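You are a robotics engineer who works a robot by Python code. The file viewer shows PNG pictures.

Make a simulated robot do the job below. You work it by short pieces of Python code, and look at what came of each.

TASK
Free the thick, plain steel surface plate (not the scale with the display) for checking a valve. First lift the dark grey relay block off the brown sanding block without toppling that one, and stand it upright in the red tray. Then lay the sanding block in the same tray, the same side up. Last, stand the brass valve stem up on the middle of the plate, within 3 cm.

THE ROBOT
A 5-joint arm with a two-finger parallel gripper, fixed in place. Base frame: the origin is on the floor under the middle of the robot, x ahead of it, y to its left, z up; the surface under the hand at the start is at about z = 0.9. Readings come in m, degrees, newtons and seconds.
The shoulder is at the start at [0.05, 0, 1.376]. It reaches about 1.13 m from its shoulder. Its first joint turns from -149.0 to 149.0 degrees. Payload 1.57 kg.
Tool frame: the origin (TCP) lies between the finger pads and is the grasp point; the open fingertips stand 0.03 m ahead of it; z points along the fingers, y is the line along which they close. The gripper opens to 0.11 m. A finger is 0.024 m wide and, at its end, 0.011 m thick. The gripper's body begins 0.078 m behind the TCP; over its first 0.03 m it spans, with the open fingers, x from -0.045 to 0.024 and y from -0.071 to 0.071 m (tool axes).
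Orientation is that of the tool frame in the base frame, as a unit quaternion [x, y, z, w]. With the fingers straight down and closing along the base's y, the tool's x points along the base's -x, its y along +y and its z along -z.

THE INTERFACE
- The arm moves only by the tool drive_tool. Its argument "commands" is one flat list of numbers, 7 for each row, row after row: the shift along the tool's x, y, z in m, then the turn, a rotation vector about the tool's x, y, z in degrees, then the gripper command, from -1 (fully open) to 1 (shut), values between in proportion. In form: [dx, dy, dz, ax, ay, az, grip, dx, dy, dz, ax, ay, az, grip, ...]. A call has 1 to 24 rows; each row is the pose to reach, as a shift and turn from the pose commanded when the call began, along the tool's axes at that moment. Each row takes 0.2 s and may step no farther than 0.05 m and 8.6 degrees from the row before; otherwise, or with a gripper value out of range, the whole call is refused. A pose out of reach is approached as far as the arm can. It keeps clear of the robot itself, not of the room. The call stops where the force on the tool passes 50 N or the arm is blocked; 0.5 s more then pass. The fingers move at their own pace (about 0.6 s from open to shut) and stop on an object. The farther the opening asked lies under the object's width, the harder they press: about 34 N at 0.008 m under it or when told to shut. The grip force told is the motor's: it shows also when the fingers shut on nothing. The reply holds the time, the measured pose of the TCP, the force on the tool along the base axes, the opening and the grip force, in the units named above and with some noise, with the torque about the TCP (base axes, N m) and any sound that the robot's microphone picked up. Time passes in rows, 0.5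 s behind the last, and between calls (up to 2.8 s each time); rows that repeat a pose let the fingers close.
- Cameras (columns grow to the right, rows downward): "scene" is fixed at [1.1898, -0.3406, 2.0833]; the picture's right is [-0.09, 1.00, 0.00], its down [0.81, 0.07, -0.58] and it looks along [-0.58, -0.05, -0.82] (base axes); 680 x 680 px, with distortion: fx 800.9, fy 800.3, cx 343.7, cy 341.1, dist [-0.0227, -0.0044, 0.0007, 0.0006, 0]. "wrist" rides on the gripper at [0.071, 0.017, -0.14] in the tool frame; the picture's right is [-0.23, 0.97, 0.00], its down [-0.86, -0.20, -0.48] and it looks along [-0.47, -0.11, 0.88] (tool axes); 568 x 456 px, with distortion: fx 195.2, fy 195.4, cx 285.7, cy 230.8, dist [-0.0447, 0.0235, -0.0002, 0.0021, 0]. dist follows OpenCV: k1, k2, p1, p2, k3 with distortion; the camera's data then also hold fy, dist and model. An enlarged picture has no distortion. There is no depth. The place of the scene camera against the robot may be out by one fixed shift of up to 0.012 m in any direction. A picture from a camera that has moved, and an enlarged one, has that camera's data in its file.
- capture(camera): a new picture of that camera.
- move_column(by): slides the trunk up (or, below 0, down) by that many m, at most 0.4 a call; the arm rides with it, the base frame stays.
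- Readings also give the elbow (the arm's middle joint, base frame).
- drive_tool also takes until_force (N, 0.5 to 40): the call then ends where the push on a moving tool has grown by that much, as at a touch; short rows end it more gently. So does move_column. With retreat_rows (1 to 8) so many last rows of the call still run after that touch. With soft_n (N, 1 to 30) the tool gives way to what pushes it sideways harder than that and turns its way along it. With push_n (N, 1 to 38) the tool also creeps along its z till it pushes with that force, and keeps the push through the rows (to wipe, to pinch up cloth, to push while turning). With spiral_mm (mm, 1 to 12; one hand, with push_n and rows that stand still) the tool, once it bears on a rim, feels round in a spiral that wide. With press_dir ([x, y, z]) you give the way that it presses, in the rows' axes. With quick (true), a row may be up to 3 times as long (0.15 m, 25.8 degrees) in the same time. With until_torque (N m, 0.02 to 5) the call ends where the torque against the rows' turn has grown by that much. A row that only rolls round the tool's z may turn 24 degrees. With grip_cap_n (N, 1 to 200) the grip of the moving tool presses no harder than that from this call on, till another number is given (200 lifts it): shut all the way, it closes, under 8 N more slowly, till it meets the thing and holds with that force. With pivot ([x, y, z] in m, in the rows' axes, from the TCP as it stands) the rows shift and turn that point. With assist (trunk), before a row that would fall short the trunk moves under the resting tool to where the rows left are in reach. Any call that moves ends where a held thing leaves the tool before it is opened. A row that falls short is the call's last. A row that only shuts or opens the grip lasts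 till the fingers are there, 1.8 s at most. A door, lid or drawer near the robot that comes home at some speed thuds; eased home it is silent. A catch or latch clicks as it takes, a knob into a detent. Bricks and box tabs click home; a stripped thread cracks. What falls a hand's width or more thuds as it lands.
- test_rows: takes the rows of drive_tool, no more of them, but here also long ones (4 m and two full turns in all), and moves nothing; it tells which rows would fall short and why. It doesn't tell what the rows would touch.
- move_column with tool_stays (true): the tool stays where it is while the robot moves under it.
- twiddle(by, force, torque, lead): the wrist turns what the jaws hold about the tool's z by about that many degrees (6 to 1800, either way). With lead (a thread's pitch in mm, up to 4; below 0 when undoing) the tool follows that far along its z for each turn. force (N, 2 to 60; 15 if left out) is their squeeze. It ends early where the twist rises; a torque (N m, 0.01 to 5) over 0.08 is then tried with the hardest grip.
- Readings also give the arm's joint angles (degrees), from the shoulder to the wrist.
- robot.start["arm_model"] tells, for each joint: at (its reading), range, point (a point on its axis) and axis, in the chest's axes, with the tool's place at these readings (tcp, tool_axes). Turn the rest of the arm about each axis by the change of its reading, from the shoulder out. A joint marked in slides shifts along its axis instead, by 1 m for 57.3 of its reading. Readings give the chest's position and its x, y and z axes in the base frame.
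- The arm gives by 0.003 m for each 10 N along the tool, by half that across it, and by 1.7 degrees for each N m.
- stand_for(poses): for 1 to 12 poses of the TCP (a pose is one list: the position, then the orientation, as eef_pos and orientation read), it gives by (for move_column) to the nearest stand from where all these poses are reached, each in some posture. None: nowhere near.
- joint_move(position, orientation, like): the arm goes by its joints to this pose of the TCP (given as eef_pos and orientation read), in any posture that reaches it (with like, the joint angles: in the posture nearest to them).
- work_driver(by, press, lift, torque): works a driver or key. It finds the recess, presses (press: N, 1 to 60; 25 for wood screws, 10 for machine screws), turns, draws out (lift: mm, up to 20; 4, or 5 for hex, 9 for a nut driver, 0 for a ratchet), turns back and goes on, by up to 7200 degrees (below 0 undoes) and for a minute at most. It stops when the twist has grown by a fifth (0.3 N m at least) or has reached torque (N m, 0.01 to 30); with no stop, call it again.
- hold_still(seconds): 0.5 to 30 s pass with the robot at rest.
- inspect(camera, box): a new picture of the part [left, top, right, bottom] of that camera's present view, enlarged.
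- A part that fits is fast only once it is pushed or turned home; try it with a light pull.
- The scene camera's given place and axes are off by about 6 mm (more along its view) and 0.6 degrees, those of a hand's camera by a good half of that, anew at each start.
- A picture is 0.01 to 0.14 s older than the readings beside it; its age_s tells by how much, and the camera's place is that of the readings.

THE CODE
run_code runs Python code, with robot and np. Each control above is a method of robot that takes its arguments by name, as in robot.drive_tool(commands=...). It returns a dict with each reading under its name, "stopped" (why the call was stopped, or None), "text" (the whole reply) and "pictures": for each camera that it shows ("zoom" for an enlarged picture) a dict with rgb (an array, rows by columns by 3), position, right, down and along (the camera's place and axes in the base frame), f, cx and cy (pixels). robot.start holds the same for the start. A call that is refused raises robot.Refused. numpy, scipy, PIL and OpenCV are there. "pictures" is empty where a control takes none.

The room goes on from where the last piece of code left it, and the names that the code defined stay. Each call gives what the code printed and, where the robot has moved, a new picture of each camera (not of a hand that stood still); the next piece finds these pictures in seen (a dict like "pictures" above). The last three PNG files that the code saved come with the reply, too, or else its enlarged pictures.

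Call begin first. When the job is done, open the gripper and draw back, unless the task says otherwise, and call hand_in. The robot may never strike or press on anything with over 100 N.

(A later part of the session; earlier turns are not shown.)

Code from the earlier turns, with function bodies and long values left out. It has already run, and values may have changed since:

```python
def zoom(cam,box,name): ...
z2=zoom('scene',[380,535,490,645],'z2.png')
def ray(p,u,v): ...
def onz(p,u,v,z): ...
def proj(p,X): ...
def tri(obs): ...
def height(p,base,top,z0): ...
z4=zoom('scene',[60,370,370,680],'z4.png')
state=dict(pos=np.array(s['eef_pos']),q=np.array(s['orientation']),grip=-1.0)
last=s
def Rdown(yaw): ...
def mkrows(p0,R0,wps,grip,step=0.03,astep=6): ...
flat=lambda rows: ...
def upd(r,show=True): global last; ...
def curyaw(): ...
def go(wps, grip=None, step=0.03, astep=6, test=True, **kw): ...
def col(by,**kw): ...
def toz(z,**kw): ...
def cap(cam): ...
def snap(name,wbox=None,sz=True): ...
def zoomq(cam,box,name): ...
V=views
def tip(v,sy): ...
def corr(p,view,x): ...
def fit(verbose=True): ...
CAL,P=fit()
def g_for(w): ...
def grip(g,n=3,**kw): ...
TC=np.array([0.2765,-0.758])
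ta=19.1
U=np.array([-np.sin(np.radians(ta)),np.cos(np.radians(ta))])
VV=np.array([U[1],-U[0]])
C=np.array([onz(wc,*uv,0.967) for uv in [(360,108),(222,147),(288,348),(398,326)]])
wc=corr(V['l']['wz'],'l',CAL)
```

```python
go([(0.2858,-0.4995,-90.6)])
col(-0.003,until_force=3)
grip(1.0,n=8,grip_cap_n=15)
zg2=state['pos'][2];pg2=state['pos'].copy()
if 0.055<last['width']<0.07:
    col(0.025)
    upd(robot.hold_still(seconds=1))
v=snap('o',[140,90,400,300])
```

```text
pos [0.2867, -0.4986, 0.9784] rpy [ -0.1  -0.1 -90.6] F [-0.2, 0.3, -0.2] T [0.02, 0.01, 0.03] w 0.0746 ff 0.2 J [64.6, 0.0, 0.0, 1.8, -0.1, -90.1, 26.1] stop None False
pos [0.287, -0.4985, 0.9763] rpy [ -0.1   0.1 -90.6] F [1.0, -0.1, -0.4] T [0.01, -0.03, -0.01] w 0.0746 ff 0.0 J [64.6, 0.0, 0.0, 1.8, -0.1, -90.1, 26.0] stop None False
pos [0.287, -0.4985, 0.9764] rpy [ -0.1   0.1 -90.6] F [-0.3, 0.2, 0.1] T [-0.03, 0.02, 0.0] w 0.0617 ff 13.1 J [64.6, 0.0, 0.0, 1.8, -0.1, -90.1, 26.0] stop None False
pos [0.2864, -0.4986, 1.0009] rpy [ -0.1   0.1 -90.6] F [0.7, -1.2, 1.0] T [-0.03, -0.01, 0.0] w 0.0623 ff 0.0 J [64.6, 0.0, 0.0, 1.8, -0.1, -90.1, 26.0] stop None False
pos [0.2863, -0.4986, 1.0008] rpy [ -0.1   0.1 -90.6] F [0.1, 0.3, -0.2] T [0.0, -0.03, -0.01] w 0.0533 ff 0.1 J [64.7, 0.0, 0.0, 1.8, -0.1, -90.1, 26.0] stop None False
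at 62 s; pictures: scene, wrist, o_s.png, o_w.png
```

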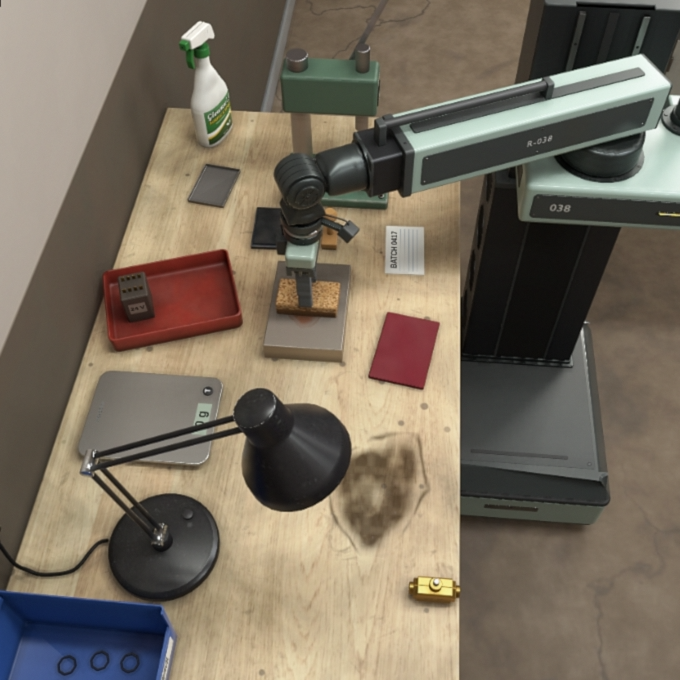

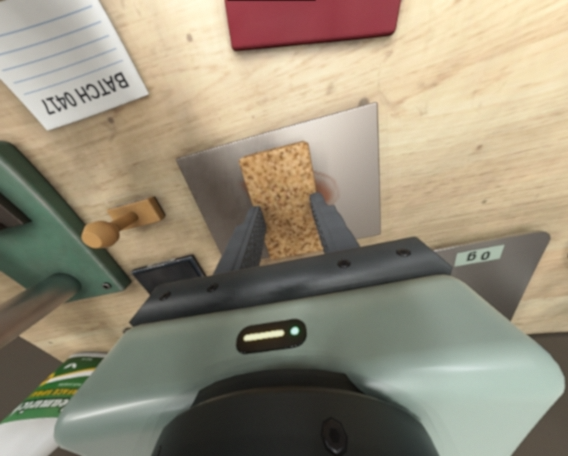

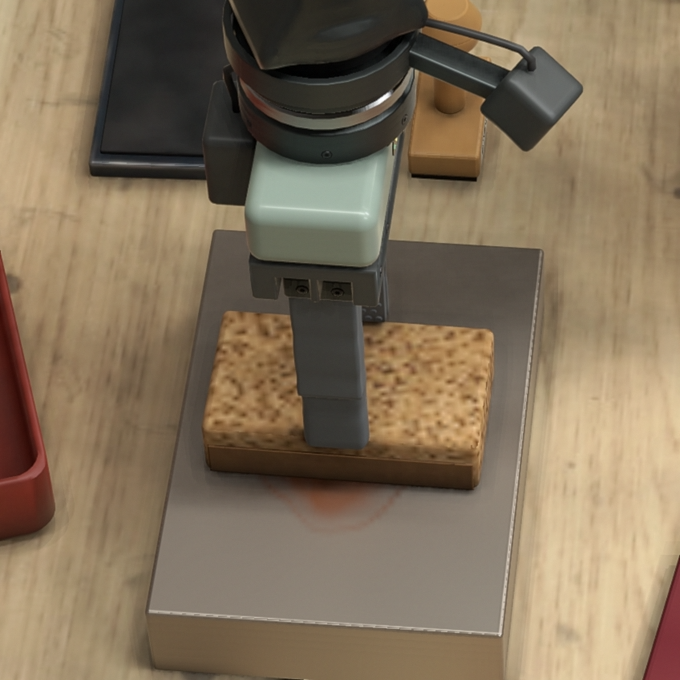

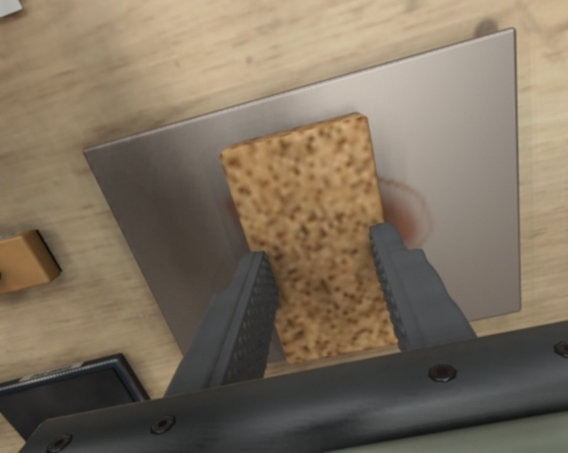

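```python
print(last['text'])
grip(g_for(0.085),n=8)
print(last['text'])
snap('p',[140,90,400,300],sz=False)
zoomq('scene',[255,250,365,360],'p_s.png')
```

```text
t: 61.6
eef_pos: [0.2863, -0.4986, 1.0008]
orientation: [0.711, 0.703, 0.0, -0.001]
force: [0.1, 0.3, -0.2]
mean force: [-0.06, -0.17, -0.04]
wrist_torque: [0.0, -0.03, -0.01]
width: 0.0533
finger_force: 0.1
joint angles: [64.7, 0.0, 0.0, 1.8, -0.1, -90.1, 26.0]
elbow: [0.2427, -0.4078, 1.2376]
trunk travel left (down, up): [-0.733, 0.237]
chest position: [-0.0001, 0.0002, 1.239]
chest axes: [[1.0, 0.0, 0.0], [0.0, 1.0, 0.0], [0.0, 0.0, 1.0]]
pos [0.2865, -0.4986, 1.0008] rpy [ -0.1   0.1 -90.6] F [0.1, -0.4, 0.0] T [0.01, 0.0, 0.02] w 0.0847 ff 0.0 J [64.6, 0.0, 0.0, 1.8, -0.1, -90.1, 26.0] stop None False
t: 66.5
eef_pos: [0.2865, -0.4986, 1.0008]
orientation: [0.711, 0.703, 0.0, -0.001]
force: [0.1, -0.4, 0.0]
mean force: [-0.24, 0.2, 0.03]
wrist_torque: [0.01, 0.0, 0.02]
width: 0.0847
finger_force: 0.0
joint angles: [64.6, 0.0, 0.0, 1.8, -0.1, -90.1, 26.0]
elbow: [0.2441, -0.4081, 1.2374]
joints allow a turn about the tool's z of: [140.0, -190.0]
trunk travel left (down, up): [-0.733, 0.237]
chest position: [-0.0001, 0.0002, 1.239]
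chest axes: [[1.0, 0.0, 0.0], [0.0, 1.0, 0.0], [0.0, 0.0, 1.0]]
at 67 s; pictures: scene, wrist, p_w.png, p_s.png
```

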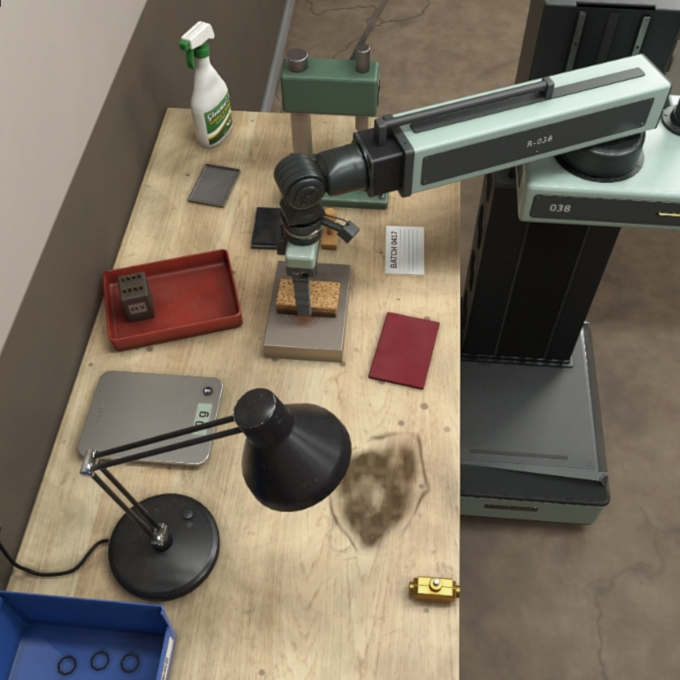

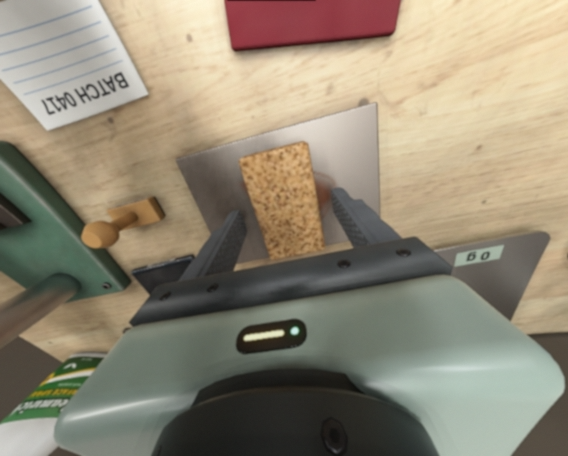

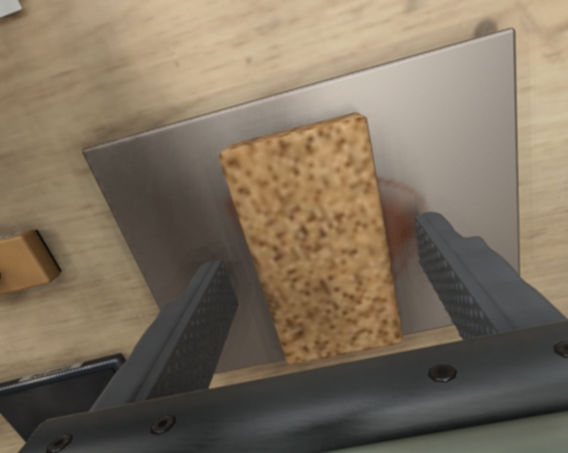

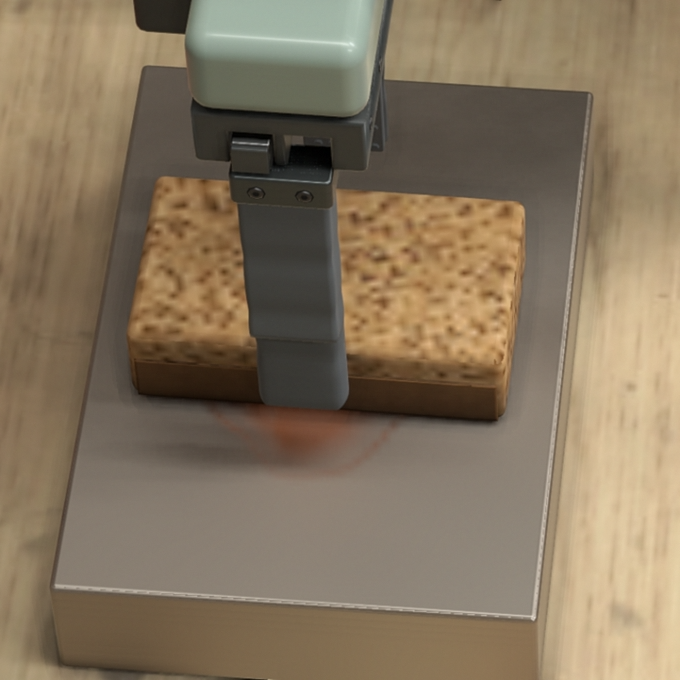

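```python
wc=corr(V['p']['wz'],'p',CAL)
C=np.array([onz(wc,*uv,0.967) for uv in [(367,112),(219,152),(287,365),(402,342)]]);print(C,C.mean(0))
toz(0.975,until_force=3)
if state['pos'][2]>0.9757 and not last['stopped']: toz(0.9745,until_force=3)
grip(g_for(0.072),n=6)
grip(1.0,n=8,grip_cap_n=20)
for i in range(4): upd(robot.hold_still(seconds=0.6))
v=snap('q',[140,90,400,300])
```

```text
[[ 0.3187 -0.4443  0.967 ]
 [ 0.2566 -0.4442  0.967 ]
 [ 0.2536 -0.5554  0.967 ]
 [ 0.3158 -0.5556  0.967 ]] [ 0.2862 -0.4999  0.967 ]
pos [0.286, -0.4983, 0.9744] rpy [ -0.1   0.1 -90.6] F [0.0, -0.5, 0.1] T [-0.02, -0.03, -0.02] w 0.0847 ff 0.0 J [64.7, 0.0, 0.0, 1.8, -0.1, -90.1, 26.0] stop None False
pos [0.2863, -0.4984, 0.9745] rpy [ -0.1   0.1 -90.6] F [0.1, 0.5, 0.4] T [0.02, 0.01, 0.03] w 0.0717 ff 0.0 J [64.6, 0.0, 0.0, 1.8, -0.1, -90.1, 26.0] stop None False
pos [0.2861, -0.4984, 0.9745] rpy [ -0.1   0.1 -90.6] F [0.6, 0.3, 0.5] T [-0.01, 0.0, 0.03] w 0.0612 ff 18.8 J [64.6, 0.0, 0.0, 1.8, -0.1, -90.2, 26.0] stop None False
pos [0.2861, -0.4984, 0.9745] rpy [ -0.1   0.1 -90.6] F [0.1, 0.3, 0.3] T [0.01, -0.01, 0.01] w 0.0612 ff 19.0 J [64.6, 0.0, 0.0, 1.8, -0.1, -90.2, 26.0] stop None False
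pos [0.2861, -0.4984, 0.9745] rpy [ -0.1   0.1 -90.6] F [0.5, 0.6, 0.1] T [0.0, 0.01, 0.04] w 0.0612 ff 18.9 J [64.6, 0.0, 0.0, 1.8, -0.1, -90.2, 26.0] stop None False
pos [0.2861, -0.4984, 0.9745] rpy [ -0.1   0.1 -90.6] F [0.2, 1.0, -0.9] T [0.03, 0.02, -0.01] w 0.0612 ff 18.9 J [64.6, 0.0, 0.0, 1.8, -0.1, -90.2, 26.0] stop None False
pos [0.2861, -0.4984, 0.9745] rpy [ -0.1   0.1 -90.6] F [0.6, 0.7, 0.0] T [0.0, -0.04, 0.0] w 0.0612 ff 18.4 J [64.6, 0.0, 0.0, 1.8, -0.1, -90.2, 26.0] stop None False
at 76 s; pictures: scene, wrist, q_s.png, q_w.png
```

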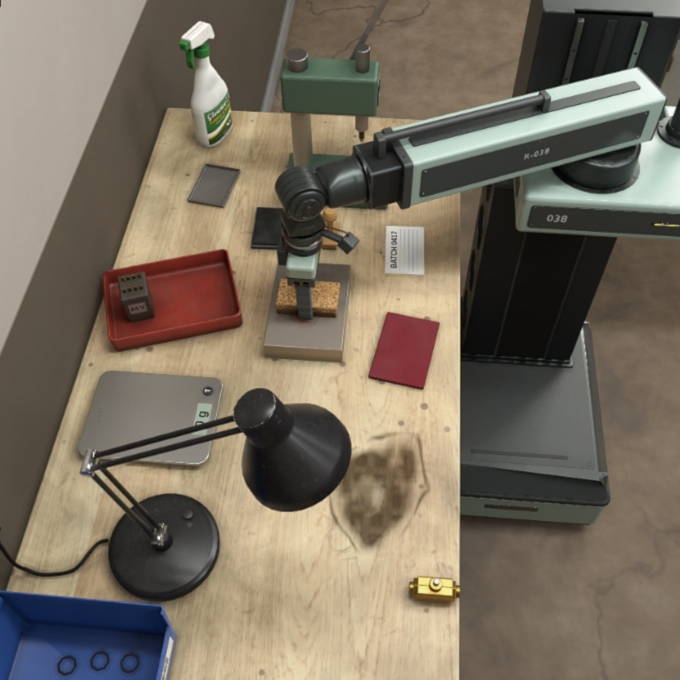

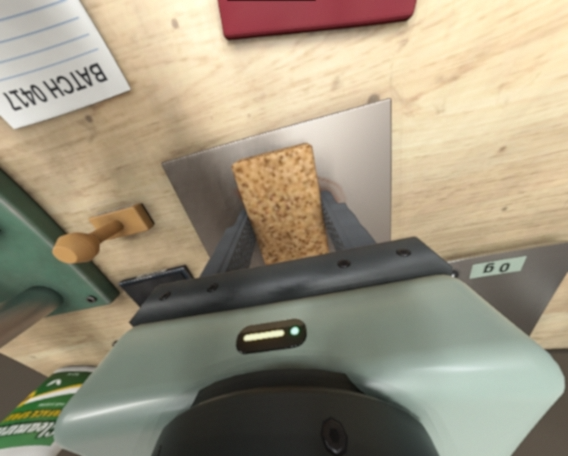

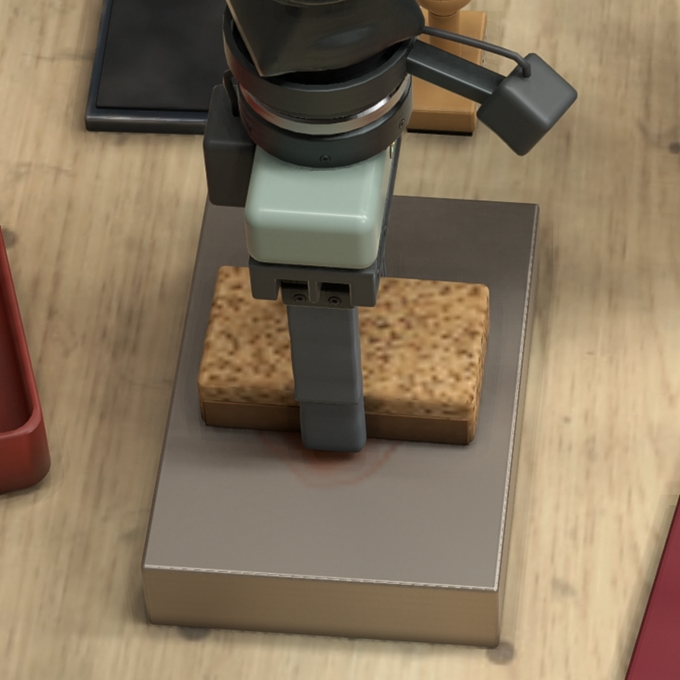

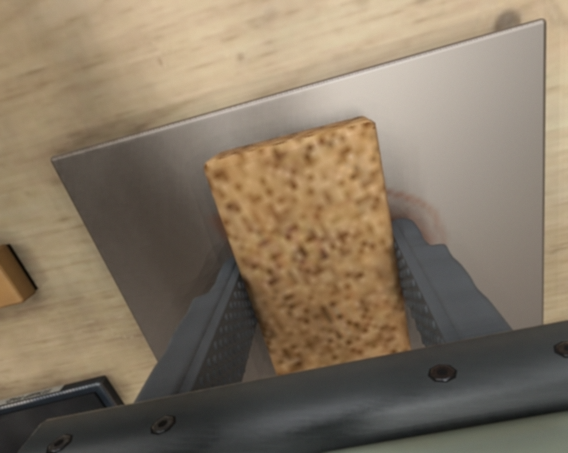

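```python
zg2=state['pos'][2];pg2=state['pos'].copy()
for by in (0.002,0.002,0.003,0.005):
    r=col(by,until_force=8)
    r2=robot.hold_still(seconds=0.6);print('   mean',r2.get('mean force'),r2['width'],r2['finger_force'])
    if r['stopped'] or r2['finger_force']<12 or r2['force'][2]<-6: break
v=snap('r',[140,90,400,300])
```

```text
pos [0.2856, -0.4985, 0.9766] rpy [ -0.1   0.1 -90.6] F [-0.1, 0.1, 0.0] T [0.02, 0.01, -0.03] w 0.0612 ff 18.8 J [64.7, 0.0, 0.0, 1.8, -0.1, -90.2, 26.0] stop None False
   mean [-0.19, 0.07, -0.06] 0.0612 18.3
pos [0.2859, -0.4986, 0.9788] rpy [ -0.1   0.1 -90.6] F [-0.3, -0.1, -0.2] T [0.07, -0.01, -0.04] w 0.0612 ff 18.7 J [64.7, 0.0, 0.0, 1.8, -0.1, -90.2, 26.0] stop None False
   mean [0.05, -0.28, -0.46] 0.0612 19.5
pos [0.2867, -0.499, 0.981] rpy [ -0.1   0.1 -90.6] F [1.1, 0.4, -0.5] T [0.03, 0.02, 0.01] w 0.0612 ff 18.5 J [64.7, 0.0, 0.0, 1.8, -0.1, -90.2, 26.0] stop None False
   mean [0.36, -0.02, -0.3] 0.0612 18.7
pos [0.2854, -0.498, 0.9857] rpy [ -0.1   0.1 -90.6] F [0.2, 0.4, -1.0] T [0.01, 0.0, 0.01] w 0.0612 ff 18.7 J [64.7, 0.0, 0.0, 1.8, -0.1, -90.2, 26.0] stop None False
   mean [-0.19, 0.2, -0.36] 0.0612 19.2
at 81 s; pictures: scene, wrist, r_s.png, r_w.png
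```

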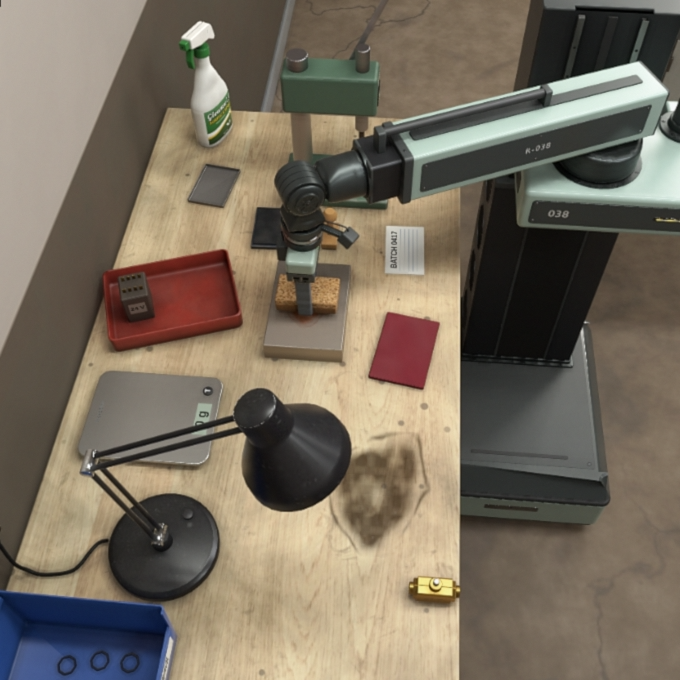

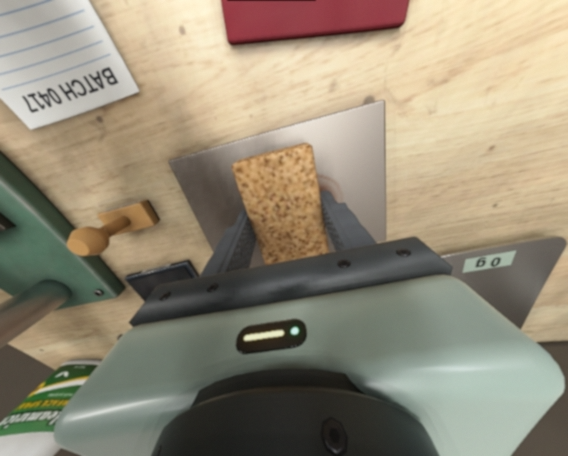

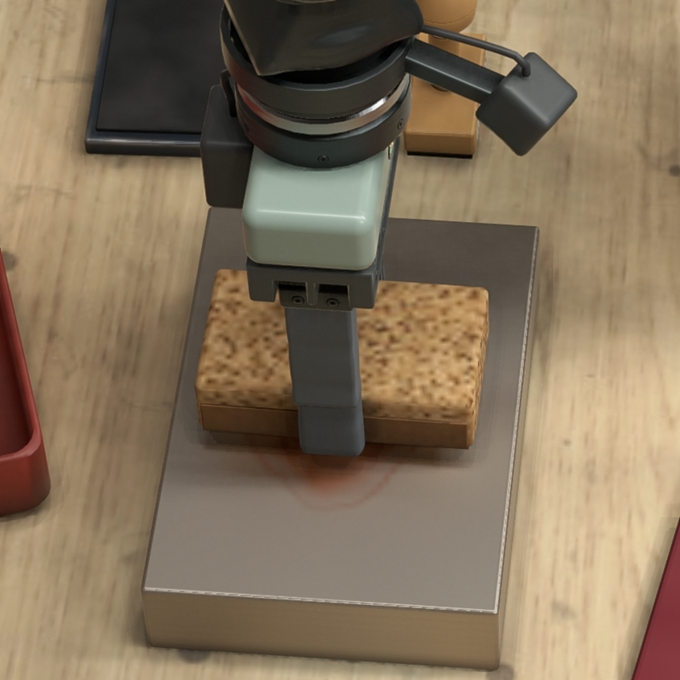

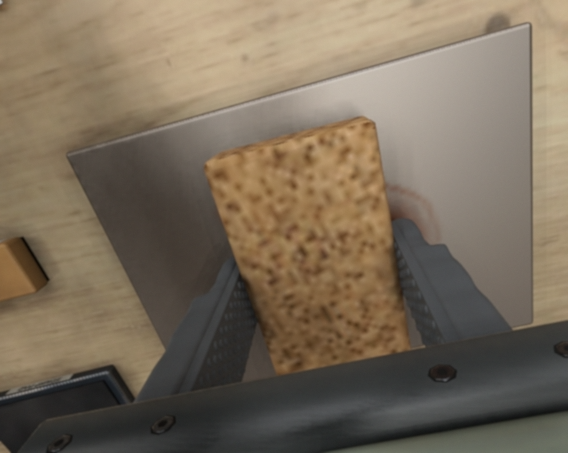

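```python
toz(1.03,until_force=8)
ps=TC+0.039*U+0.003*VV;print(ps)
if last['finger_force']>12:
    go([(ps[0],ps[1],-90+ta)],step=0.02)
    go([(ps[0],ps[1],-90+ta)],step=0.02)
    toz(0.98,until_force=4)
v=snap('s',[120,40,440,296])
```

```text
pos [0.2851, -0.4996, 1.0319] rpy [ -0.1   0.1 -90.6] F [0.0, -0.2, -1.3] T [0.01, 0.0, -0.02] w 0.0612 ff 18.7 J [64.7, 0.0, 0.0, 1.8, -0.1, -90.2, 26.0] stop None False
[ 0.2666 -0.7202]
pos [0.2664, -0.7187, 1.0312] rpy [  0.2  -0.1 -71. ] F [0.4, 0.7, 0.1] T [-0.01, 0.01, -0.02] w 0.0612 ff 19.1 J [73.3, 0.0, 0.0, 13.2, 0.2, -89.8, -2.3] stop None False
pos [0.266, -0.7192, 1.0298] rpy [  0.2  -0.1 -71. ] F [-0.1, -0.6, -0.5] T [0.0, 0.01, -0.03] w 0.0612 ff 18.4 J [73.3, 0.0, 0.0, 13.2, 0.2, -89.8, -2.3] stop None False
pos [0.2665, -0.7213, 0.9806] rpy [  0.2  -0.1 -71. ] F [-0.2, 0.4, -0.2] T [-0.03, 0.0, 0.02] w 0.0612 ff 18.3 J [73.3, 0.0, 0.0, 13.3, 0.2, -89.8, -2.3] stop None False
at 91 s; pictures: scene, wrist, s_s.png, s_w.png
```

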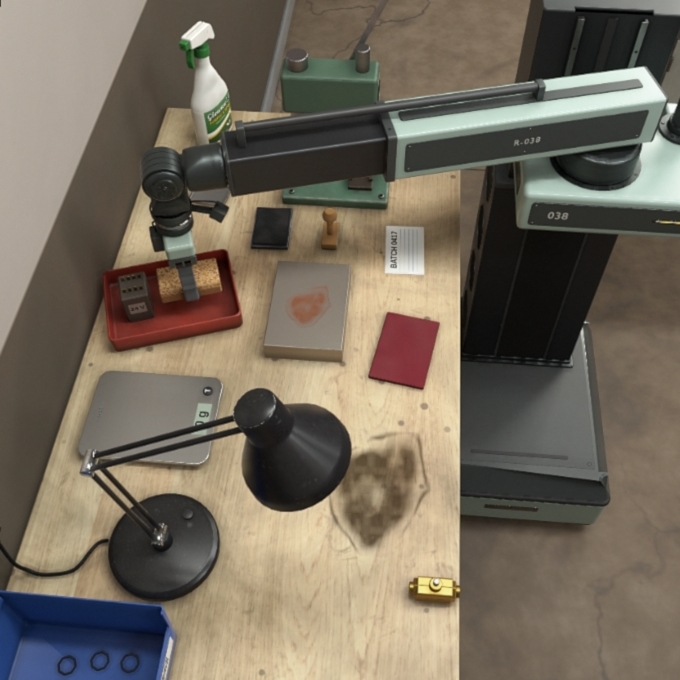

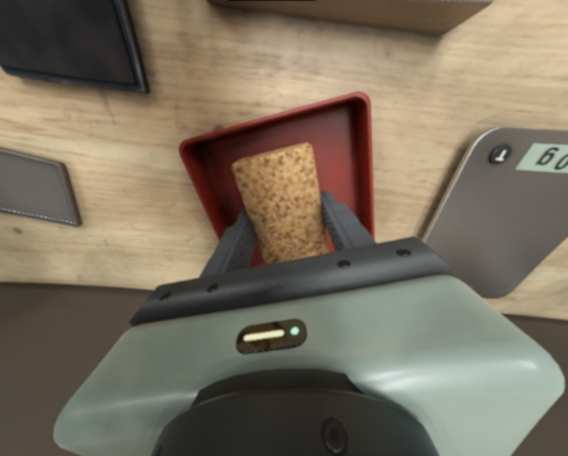

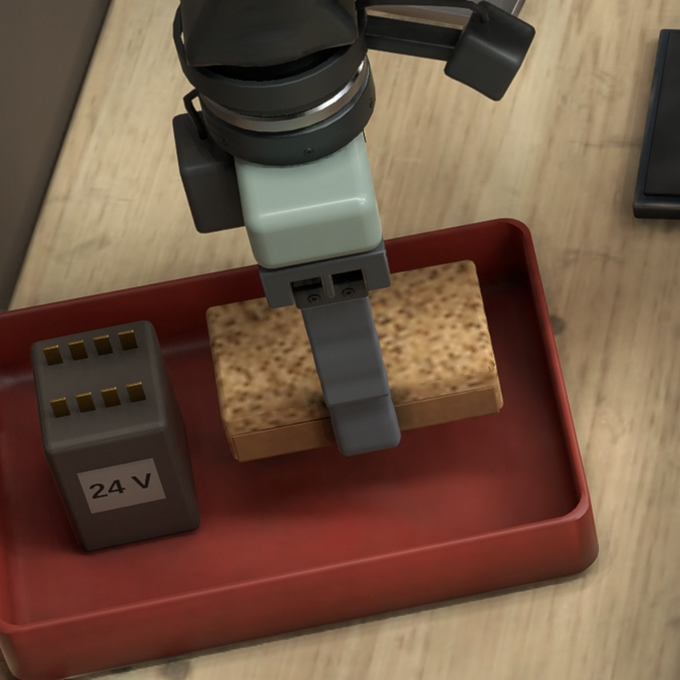

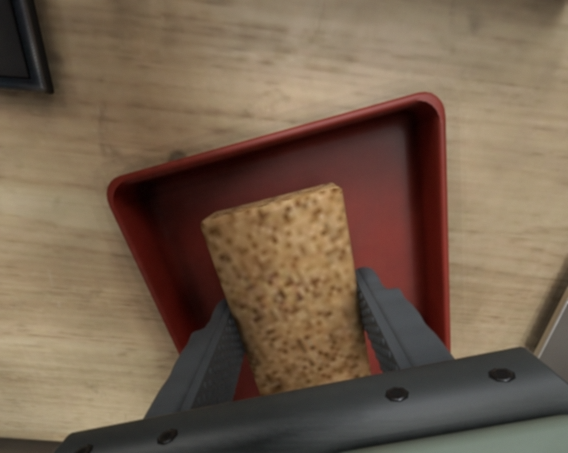

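```python
def mf(t=0.8):
    r=upd(robot.hold_still(seconds=t),show=False);print('   z',r['eef_pos'][2],'mean',r['mean force'],r['width'],r['finger_force']);return r['mean force'][2]
toz(0.944,until_force=3)
for i in range(10):
    r=col(-0.002,until_force=3)
    if mf()>0.6 or r['stopped']: break
v=snap('t',[120,40,440,296])
```

```text
pos [0.2655, -0.72, 0.9446] rpy [  0.2  -0.1 -71. ] F [-0.2, 0.0, -0.6] T [-0.04, -0.01, 0.01] w 0.0612 ff 18.6 J [73.3, 0.0, 0.0, 13.2, 0.2, -89.8, -2.3] stop None False
pos [0.2666, -0.7204, 0.9427] rpy [  0.2  -0.1 -71. ] F [0.0, -0.2, -0.8] T [0.01, -0.01, 0.02] w 0.0612 ff 18.6 J [73.3, 0.0, 0.0, 13.2, 0.2, -89.8, -2.3] stop None False
   z 0.9428 mean [0.04, 0.06, -0.39] 0.0612 18.5
pos [0.2664, -0.7205, 0.941] rpy [  0.2  -0.1 -71. ] F [-0.7, -0.1, -0.6] T [0.02, 0.0, -0.04] w 0.0612 ff 18.7 J [73.3, 0.0, 0.0, 13.2, 0.2, -89.8, -2.3] stop None False
   z 0.941 mean [-0.3, -0.03, -0.48] 0.0612 19.0
pos [0.2666, -0.7208, 0.9385] rpy [  0.   0. -71.] F [0.0, -0.2, 1.3] T [0.09, 0.09, 0.0] w 0.0612 ff 18.9 J [73.3, 0.0, 0.0, 13.3, 0.1, -90.0, -2.3] stop the force on the tool changed by as much as was asked; the commanded pose is now the measured one False
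   z 0.9385 mean [0.05, -0.08, 1.25] 0.0612 18.8
at 99 s; pictures: scene, wrist, t_s.png, t_w.png
```

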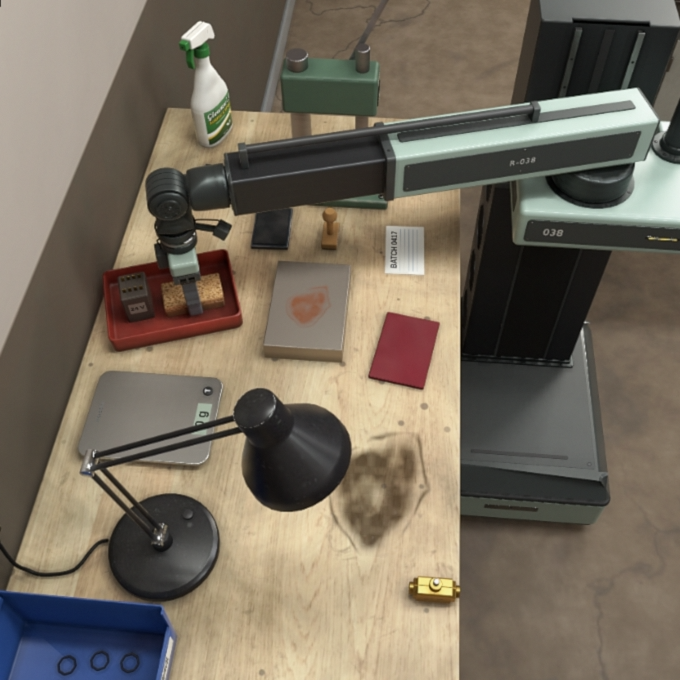

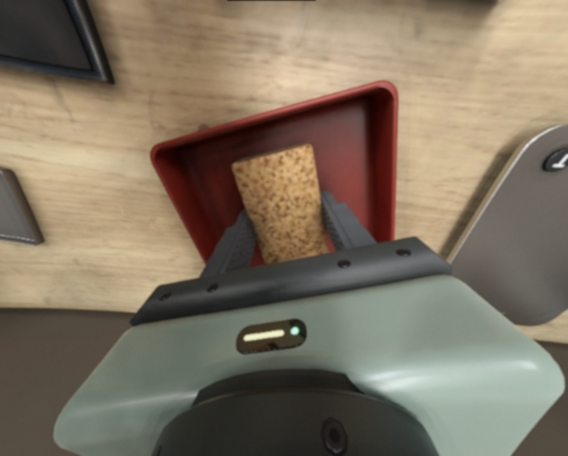

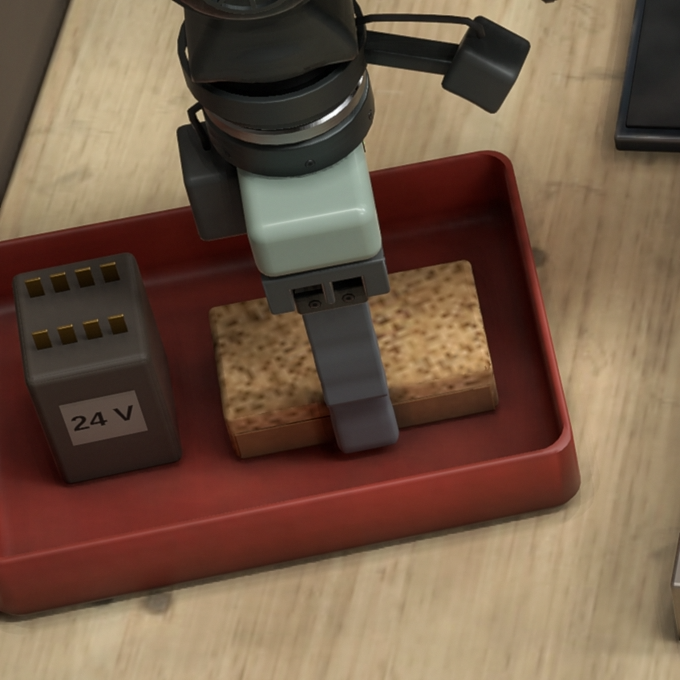

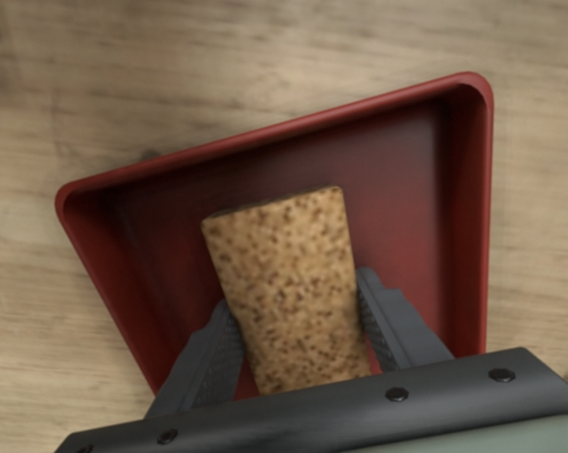

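```python
grip(g_for(0.085),n=8)
if last['width']>0.08:
    toz(0.98,until_force=5)
    toz(1.12)
z4c=corr(z4,None,CAL)
a=onz(z4c,229,343,0.96);b=onz(z4c,212,378,0.96);print('base pin',a,b,(b-a)/np.linalg.norm(b-a))
a2=onz(z4c,72,180,1.2);b2=onz(z4c,60,225,1.2);print('elbow pin',a2,b2,(b2-a2)/np.linalg.norm(b2-a2))
n=(b2-a2)/np.linalg.norm(b2-a2);B=(a+b)/2
for nn in (n,np.array([1,0,0.]),np.array([.99,.14,0.]),np.array([.99,-.14,0.])):
    print('n',nn)
    for name,uv in dict(elbow=(66,202),armend=(392,120),cap=(428,82),rimR=(638,170),rimB=(500,308)).items():
        o,d=ray(z4c,*uv);print('  ',name,o+d*((B-o)@nn)/(d@nn))
z2c=corr(z2,None,CAL)
print(height(z2c,(224,405),(233,355),0.902),height(z2c,(434,422),(444,373),0.902))
C=np.array([onz(z2c,*uv,0.937) for uv in [(233,355),(444,373),(446,268),(236,252)]]);print(C,C.mean(0))
zoomq('scene',[90,210,370,390],'u_s.png')
```

```text
pos [0.2666, -0.7208, 0.9385] rpy [  0.   0. -71.] F [0.0, -1.1, -0.3] T [0.02, 0.06, 0.02] w 0.0851 ff 0.1 J [73.3, 0.0, 0.0, 13.3, 0.1, -90.0, -2.3] stop None False
pos [0.2672, -0.7208, 0.9809] rpy [  0.   0. -71.] F [0.4, 0.2, -0.6] T [0.02, -0.03, 0.01] w 0.0851 ff 0.0 J [73.3, 0.0, 0.0, 13.3, 0.1, -90.0, -2.3] stop None False
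pos [0.2667, -0.72, 1.119] rpy [  0.   0. -71.] F [-0.5, -0.1, 0.3] T [0.0, -0.02, 0.05] w 0.0851 ff 0.0 J [73.3, 0.0, 0.0, 13.3, 0.1, -90.0, -2.3] stop None False
base pin [ 0.7405 -0.6655  0.96  ] [ 0.766  -0.6715  0.96  ] [ 0.9729 -0.2311  0.    ]
elbow pin [ 0.7453 -0.7077  1.2   ] [ 0.7737 -0.7068  1.2   ] [0.9995 0.0318 0.    ]
n [0.9995 0.0318 0.    ]
   elbow [ 0.7546 -0.7114  1.1902]
   armend [ 0.7482 -0.5097  1.3011]
   cap [ 0.7475 -0.4868  1.3409]
   rimR [ 0.7442 -0.3827  1.2578]
   rimB [ 0.7469 -0.4701  1.0687]
n [1. 0. 0.]
   elbow [ 0.7532 -0.7125  1.1873]
   armend [ 0.7532 -0.5077  1.3102]
   cap [ 0.7532 -0.4849  1.3508]
   rimR [ 0.7532 -0.3819  1.275 ]
   rimB [ 0.7532 -0.4682  1.0834]
n [0.99 0.14 0.  ]
   elbow [ 0.7588 -0.7078  1.1989]
   armend [ 0.7317 -0.516   1.2713]
   cap [ 0.7284 -0.4931  1.3084]
   rimR [ 0.7132 -0.3856  1.1996]
   rimB [ 0.726  -0.4762  1.02  ]
n [ 0.99 -0.14  0.  ]
   elbow [ 0.7462 -0.7186  1.1726]
   armend [ 0.7773 -0.4984  1.3535]
   cap [ 0.7805 -0.4758  1.3973]
   rimR [ 0.7943 -0.3781  1.3523]
   rimB [ 0.7828 -0.4596  1.1522]
(array([ 0.8004, -0.2837,  0.902 ]), array([ 0.8004, -0.2838,  0.9386])) (array([ 0.8004, -0.2335,  0.902 ]), array([ 0.8001, -0.2344,  0.9371]))
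[[ 0.7999 -0.2837  0.937 ]
 [ 0.8001 -0.2344  0.937 ]
 [ 0.7751 -0.2341  0.937 ]
 [ 0.7752 -0.2838  0.937 ]] [ 0.7876 -0.259   0.937 ]
at 107 s; pictures: scene, wrist, u_s.png
```

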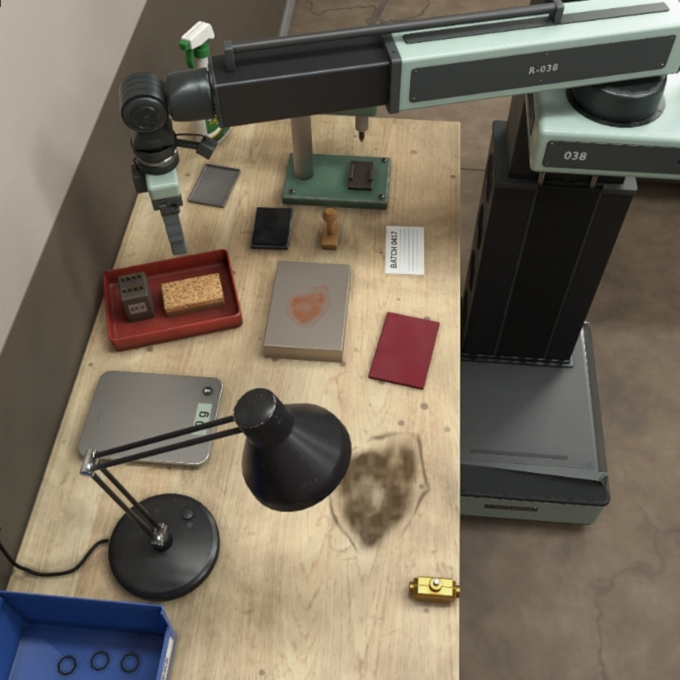

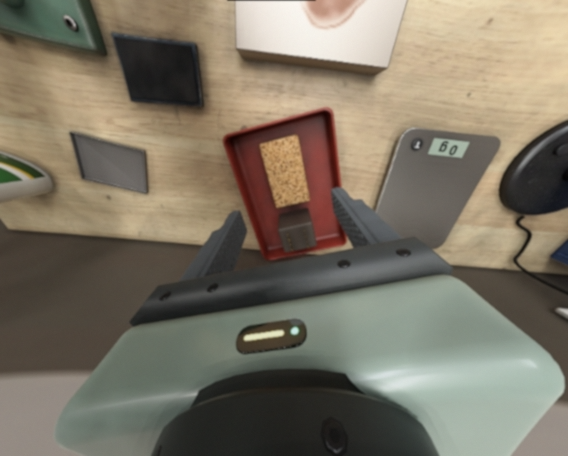

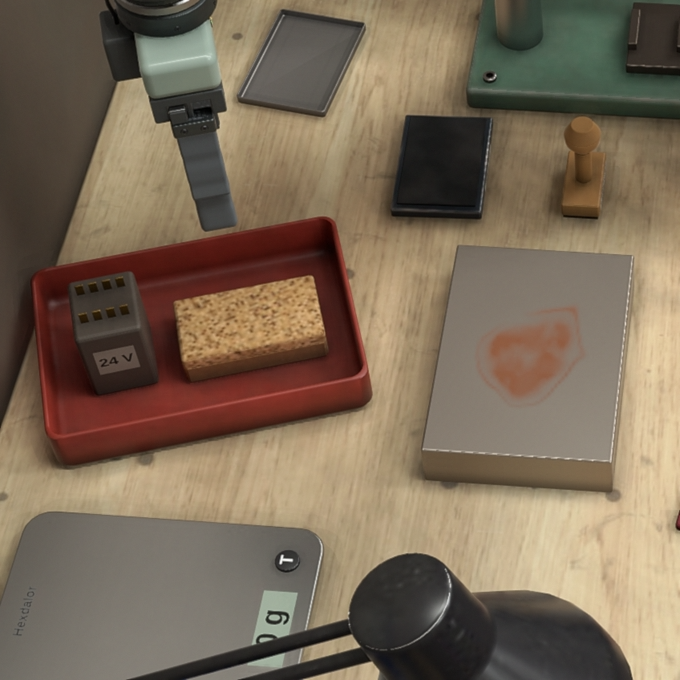

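```python
def pol(az,r): return (0.05+r*np.cos(np.radians(az)),r*np.sin(np.radians(az)))
go([(*pol(-65,0.55),-90),(*pol(-55,0.545),-90),(*pol(-45,0.545),-90)])
snap('v1',sz=False)
go([(*pol(-35,0.545),-90),(*pol(-27,0.545),-90),(*pol(-18,0.545),-90)],until_force=None) if False else go([(*pol(-35,0.545),-90),(*pol(-27,0.545),-90),(*pol(-18,0.545),-90)])
snap('v2',sz=False);
```

```text
pos [0.4343, -0.3852, 1.1205] rpy [  0.1  -0.1 -90. ] F [-0.6, 0.5, -0.6] T [0.03, -0.01, -0.02] w 0.0851 ff 0.1 J [45.0, 0.0, 0.0, 1.4, 0.0, -89.8, 45.0] stop None False
pos [0.568, -0.1693, 1.1183] rpy [  0.1  -0.2 -90. ] F [0.4, -0.3, -0.7] T [0.01, 0.0, 0.01] w 0.0851 ff 0.2 J [18.0, 0.0, 0.0, 1.4, -0.2, -89.8, 72.0] stop None False
at 113 s; pictures: scene, wrist
```

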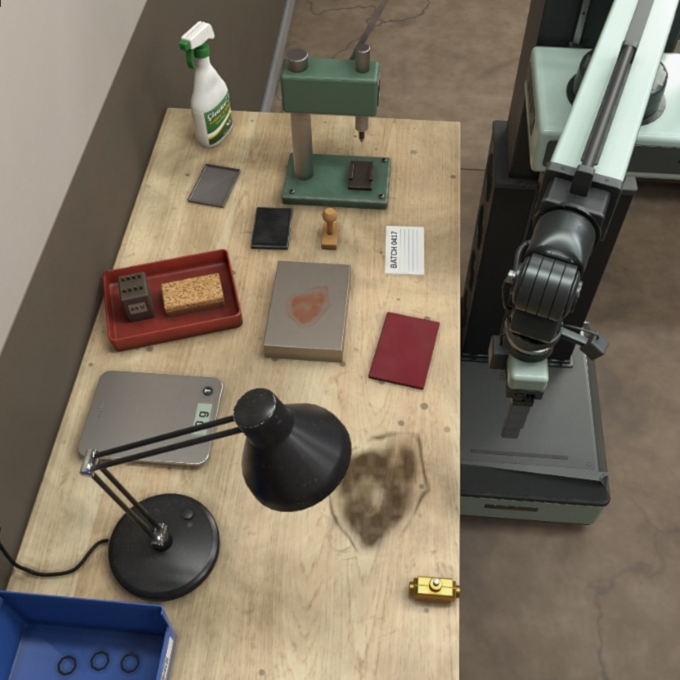

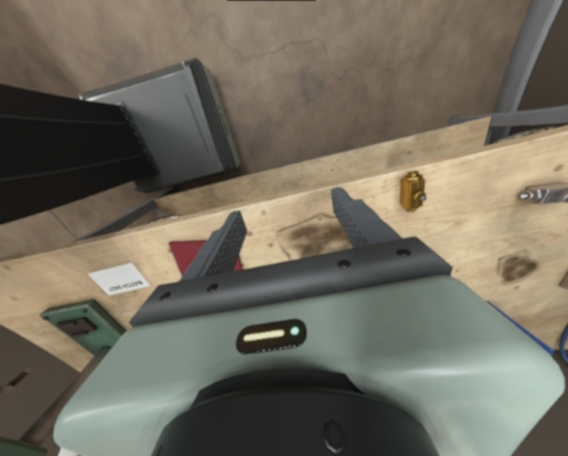

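```python
V['v2']['wz']=zoomq('wrist',[380,130,568,290],'v2_w.png')
go([(0.74,-0.215,-90)],step=0.02,until_force=6)
snap('v3',[250,100,450,260]);
```

```text
pos [0.7414, -0.2138, 1.1194] rpy [  0.1  -0.1 -90. ] F [0.1, 0.2, 0.3] T [0.02, 0.02, -0.04] w 0.0851 ff 0.0 J [17.2, 0.0, 0.0, 11.7, 0.0, -89.9, 72.8] stop None False
at 121 s; pictures: scene, wrist, v2_w.png, v3_s.png, v3_w.png
```

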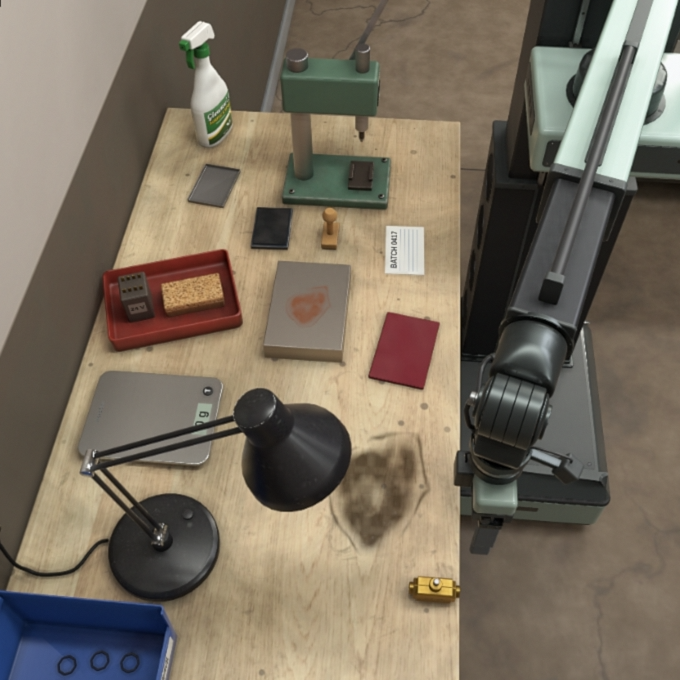

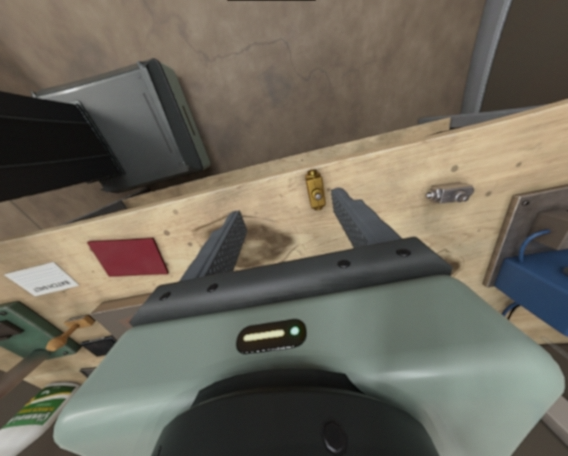

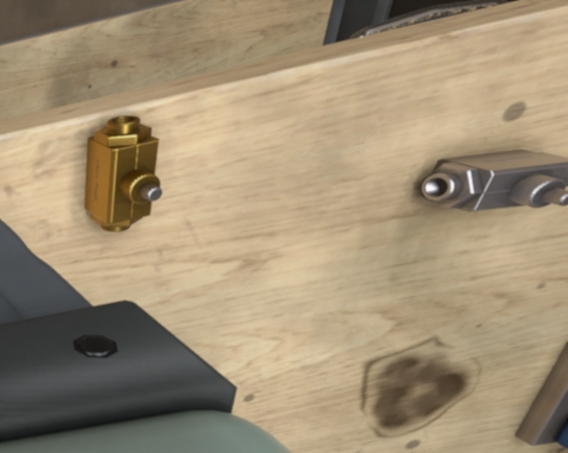

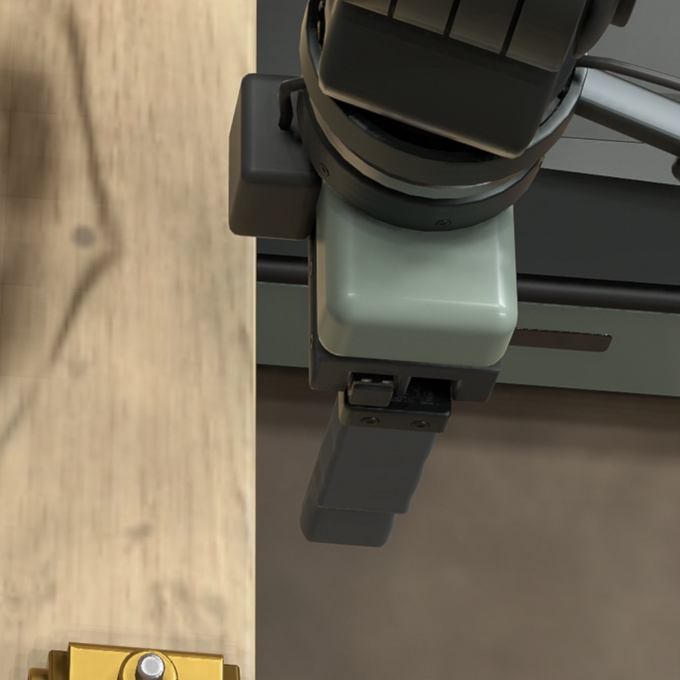

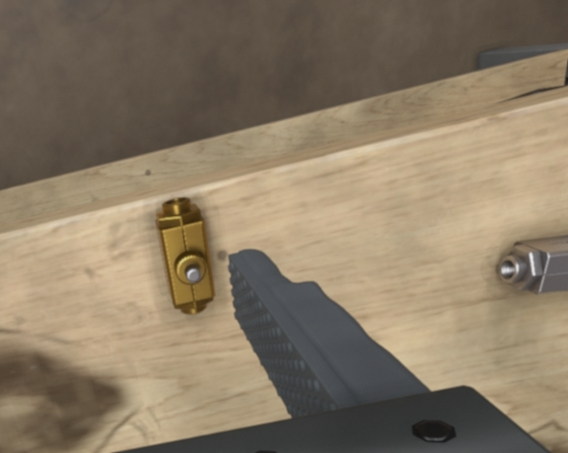

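```python
a=corr(V['v2']['wz'],'v2',CAL);b=corr(V['v3']['wz'],'v3',CAL)
print('stem',tri([(z2c,347,284),(a,154,193),(b,194,274)]),tri([(a,154,193),(b,194,274)]))
C=np.array([onz(b,*uv,0.937) for uv in [(163,231),(203,221),(213,297),(175,306)]]);print(C,C.mean(0))
go([(0.788,-0.259,-90)],step=0.02,until_force=6)
toz(1.01,until_force=5)
snap('w',[190,100,390,260],sz=False)
zoomq('scene',[320,440,540,660],'w_s.png');
```

```text
stem (array([ 0.7868, -0.2581,  0.9525]), [0.0007, 0.0004, 0.0011]) (array([ 0.7874, -0.2584,  0.9514]), [0.0007, 0.0007])
[[ 0.7748 -0.2319  0.937 ]
 [ 0.7992 -0.2315  0.937 ]
 [ 0.7984 -0.2809  0.937 ]
 [ 0.7737 -0.2813  0.937 ]] [ 0.7865 -0.2564  0.937 ]
pos [0.7873, -0.2594, 1.1202] rpy [  0.2   0.  -90. ] F [0.0, -0.1, -0.4] T [0.01, 0.04, -0.01] w 0.0851 ff 0.0 J [19.4, 0.0, 0.0, 15.0, 0.0, -89.8, 70.6] stop None False
pos [0.7882, -0.2599, 1.0091] rpy [  0.2  -0.2 -90. ] F [0.2, -0.2, -0.2] T [0.0, -0.01, -0.01] w 0.0851 ff 0.0 J [19.4, 0.0, 0.0, 15.0, 0.0, -89.8, 70.6] stop None False
at 131 s; pictures: scene, wrist, w_w.png, w_s.png
```

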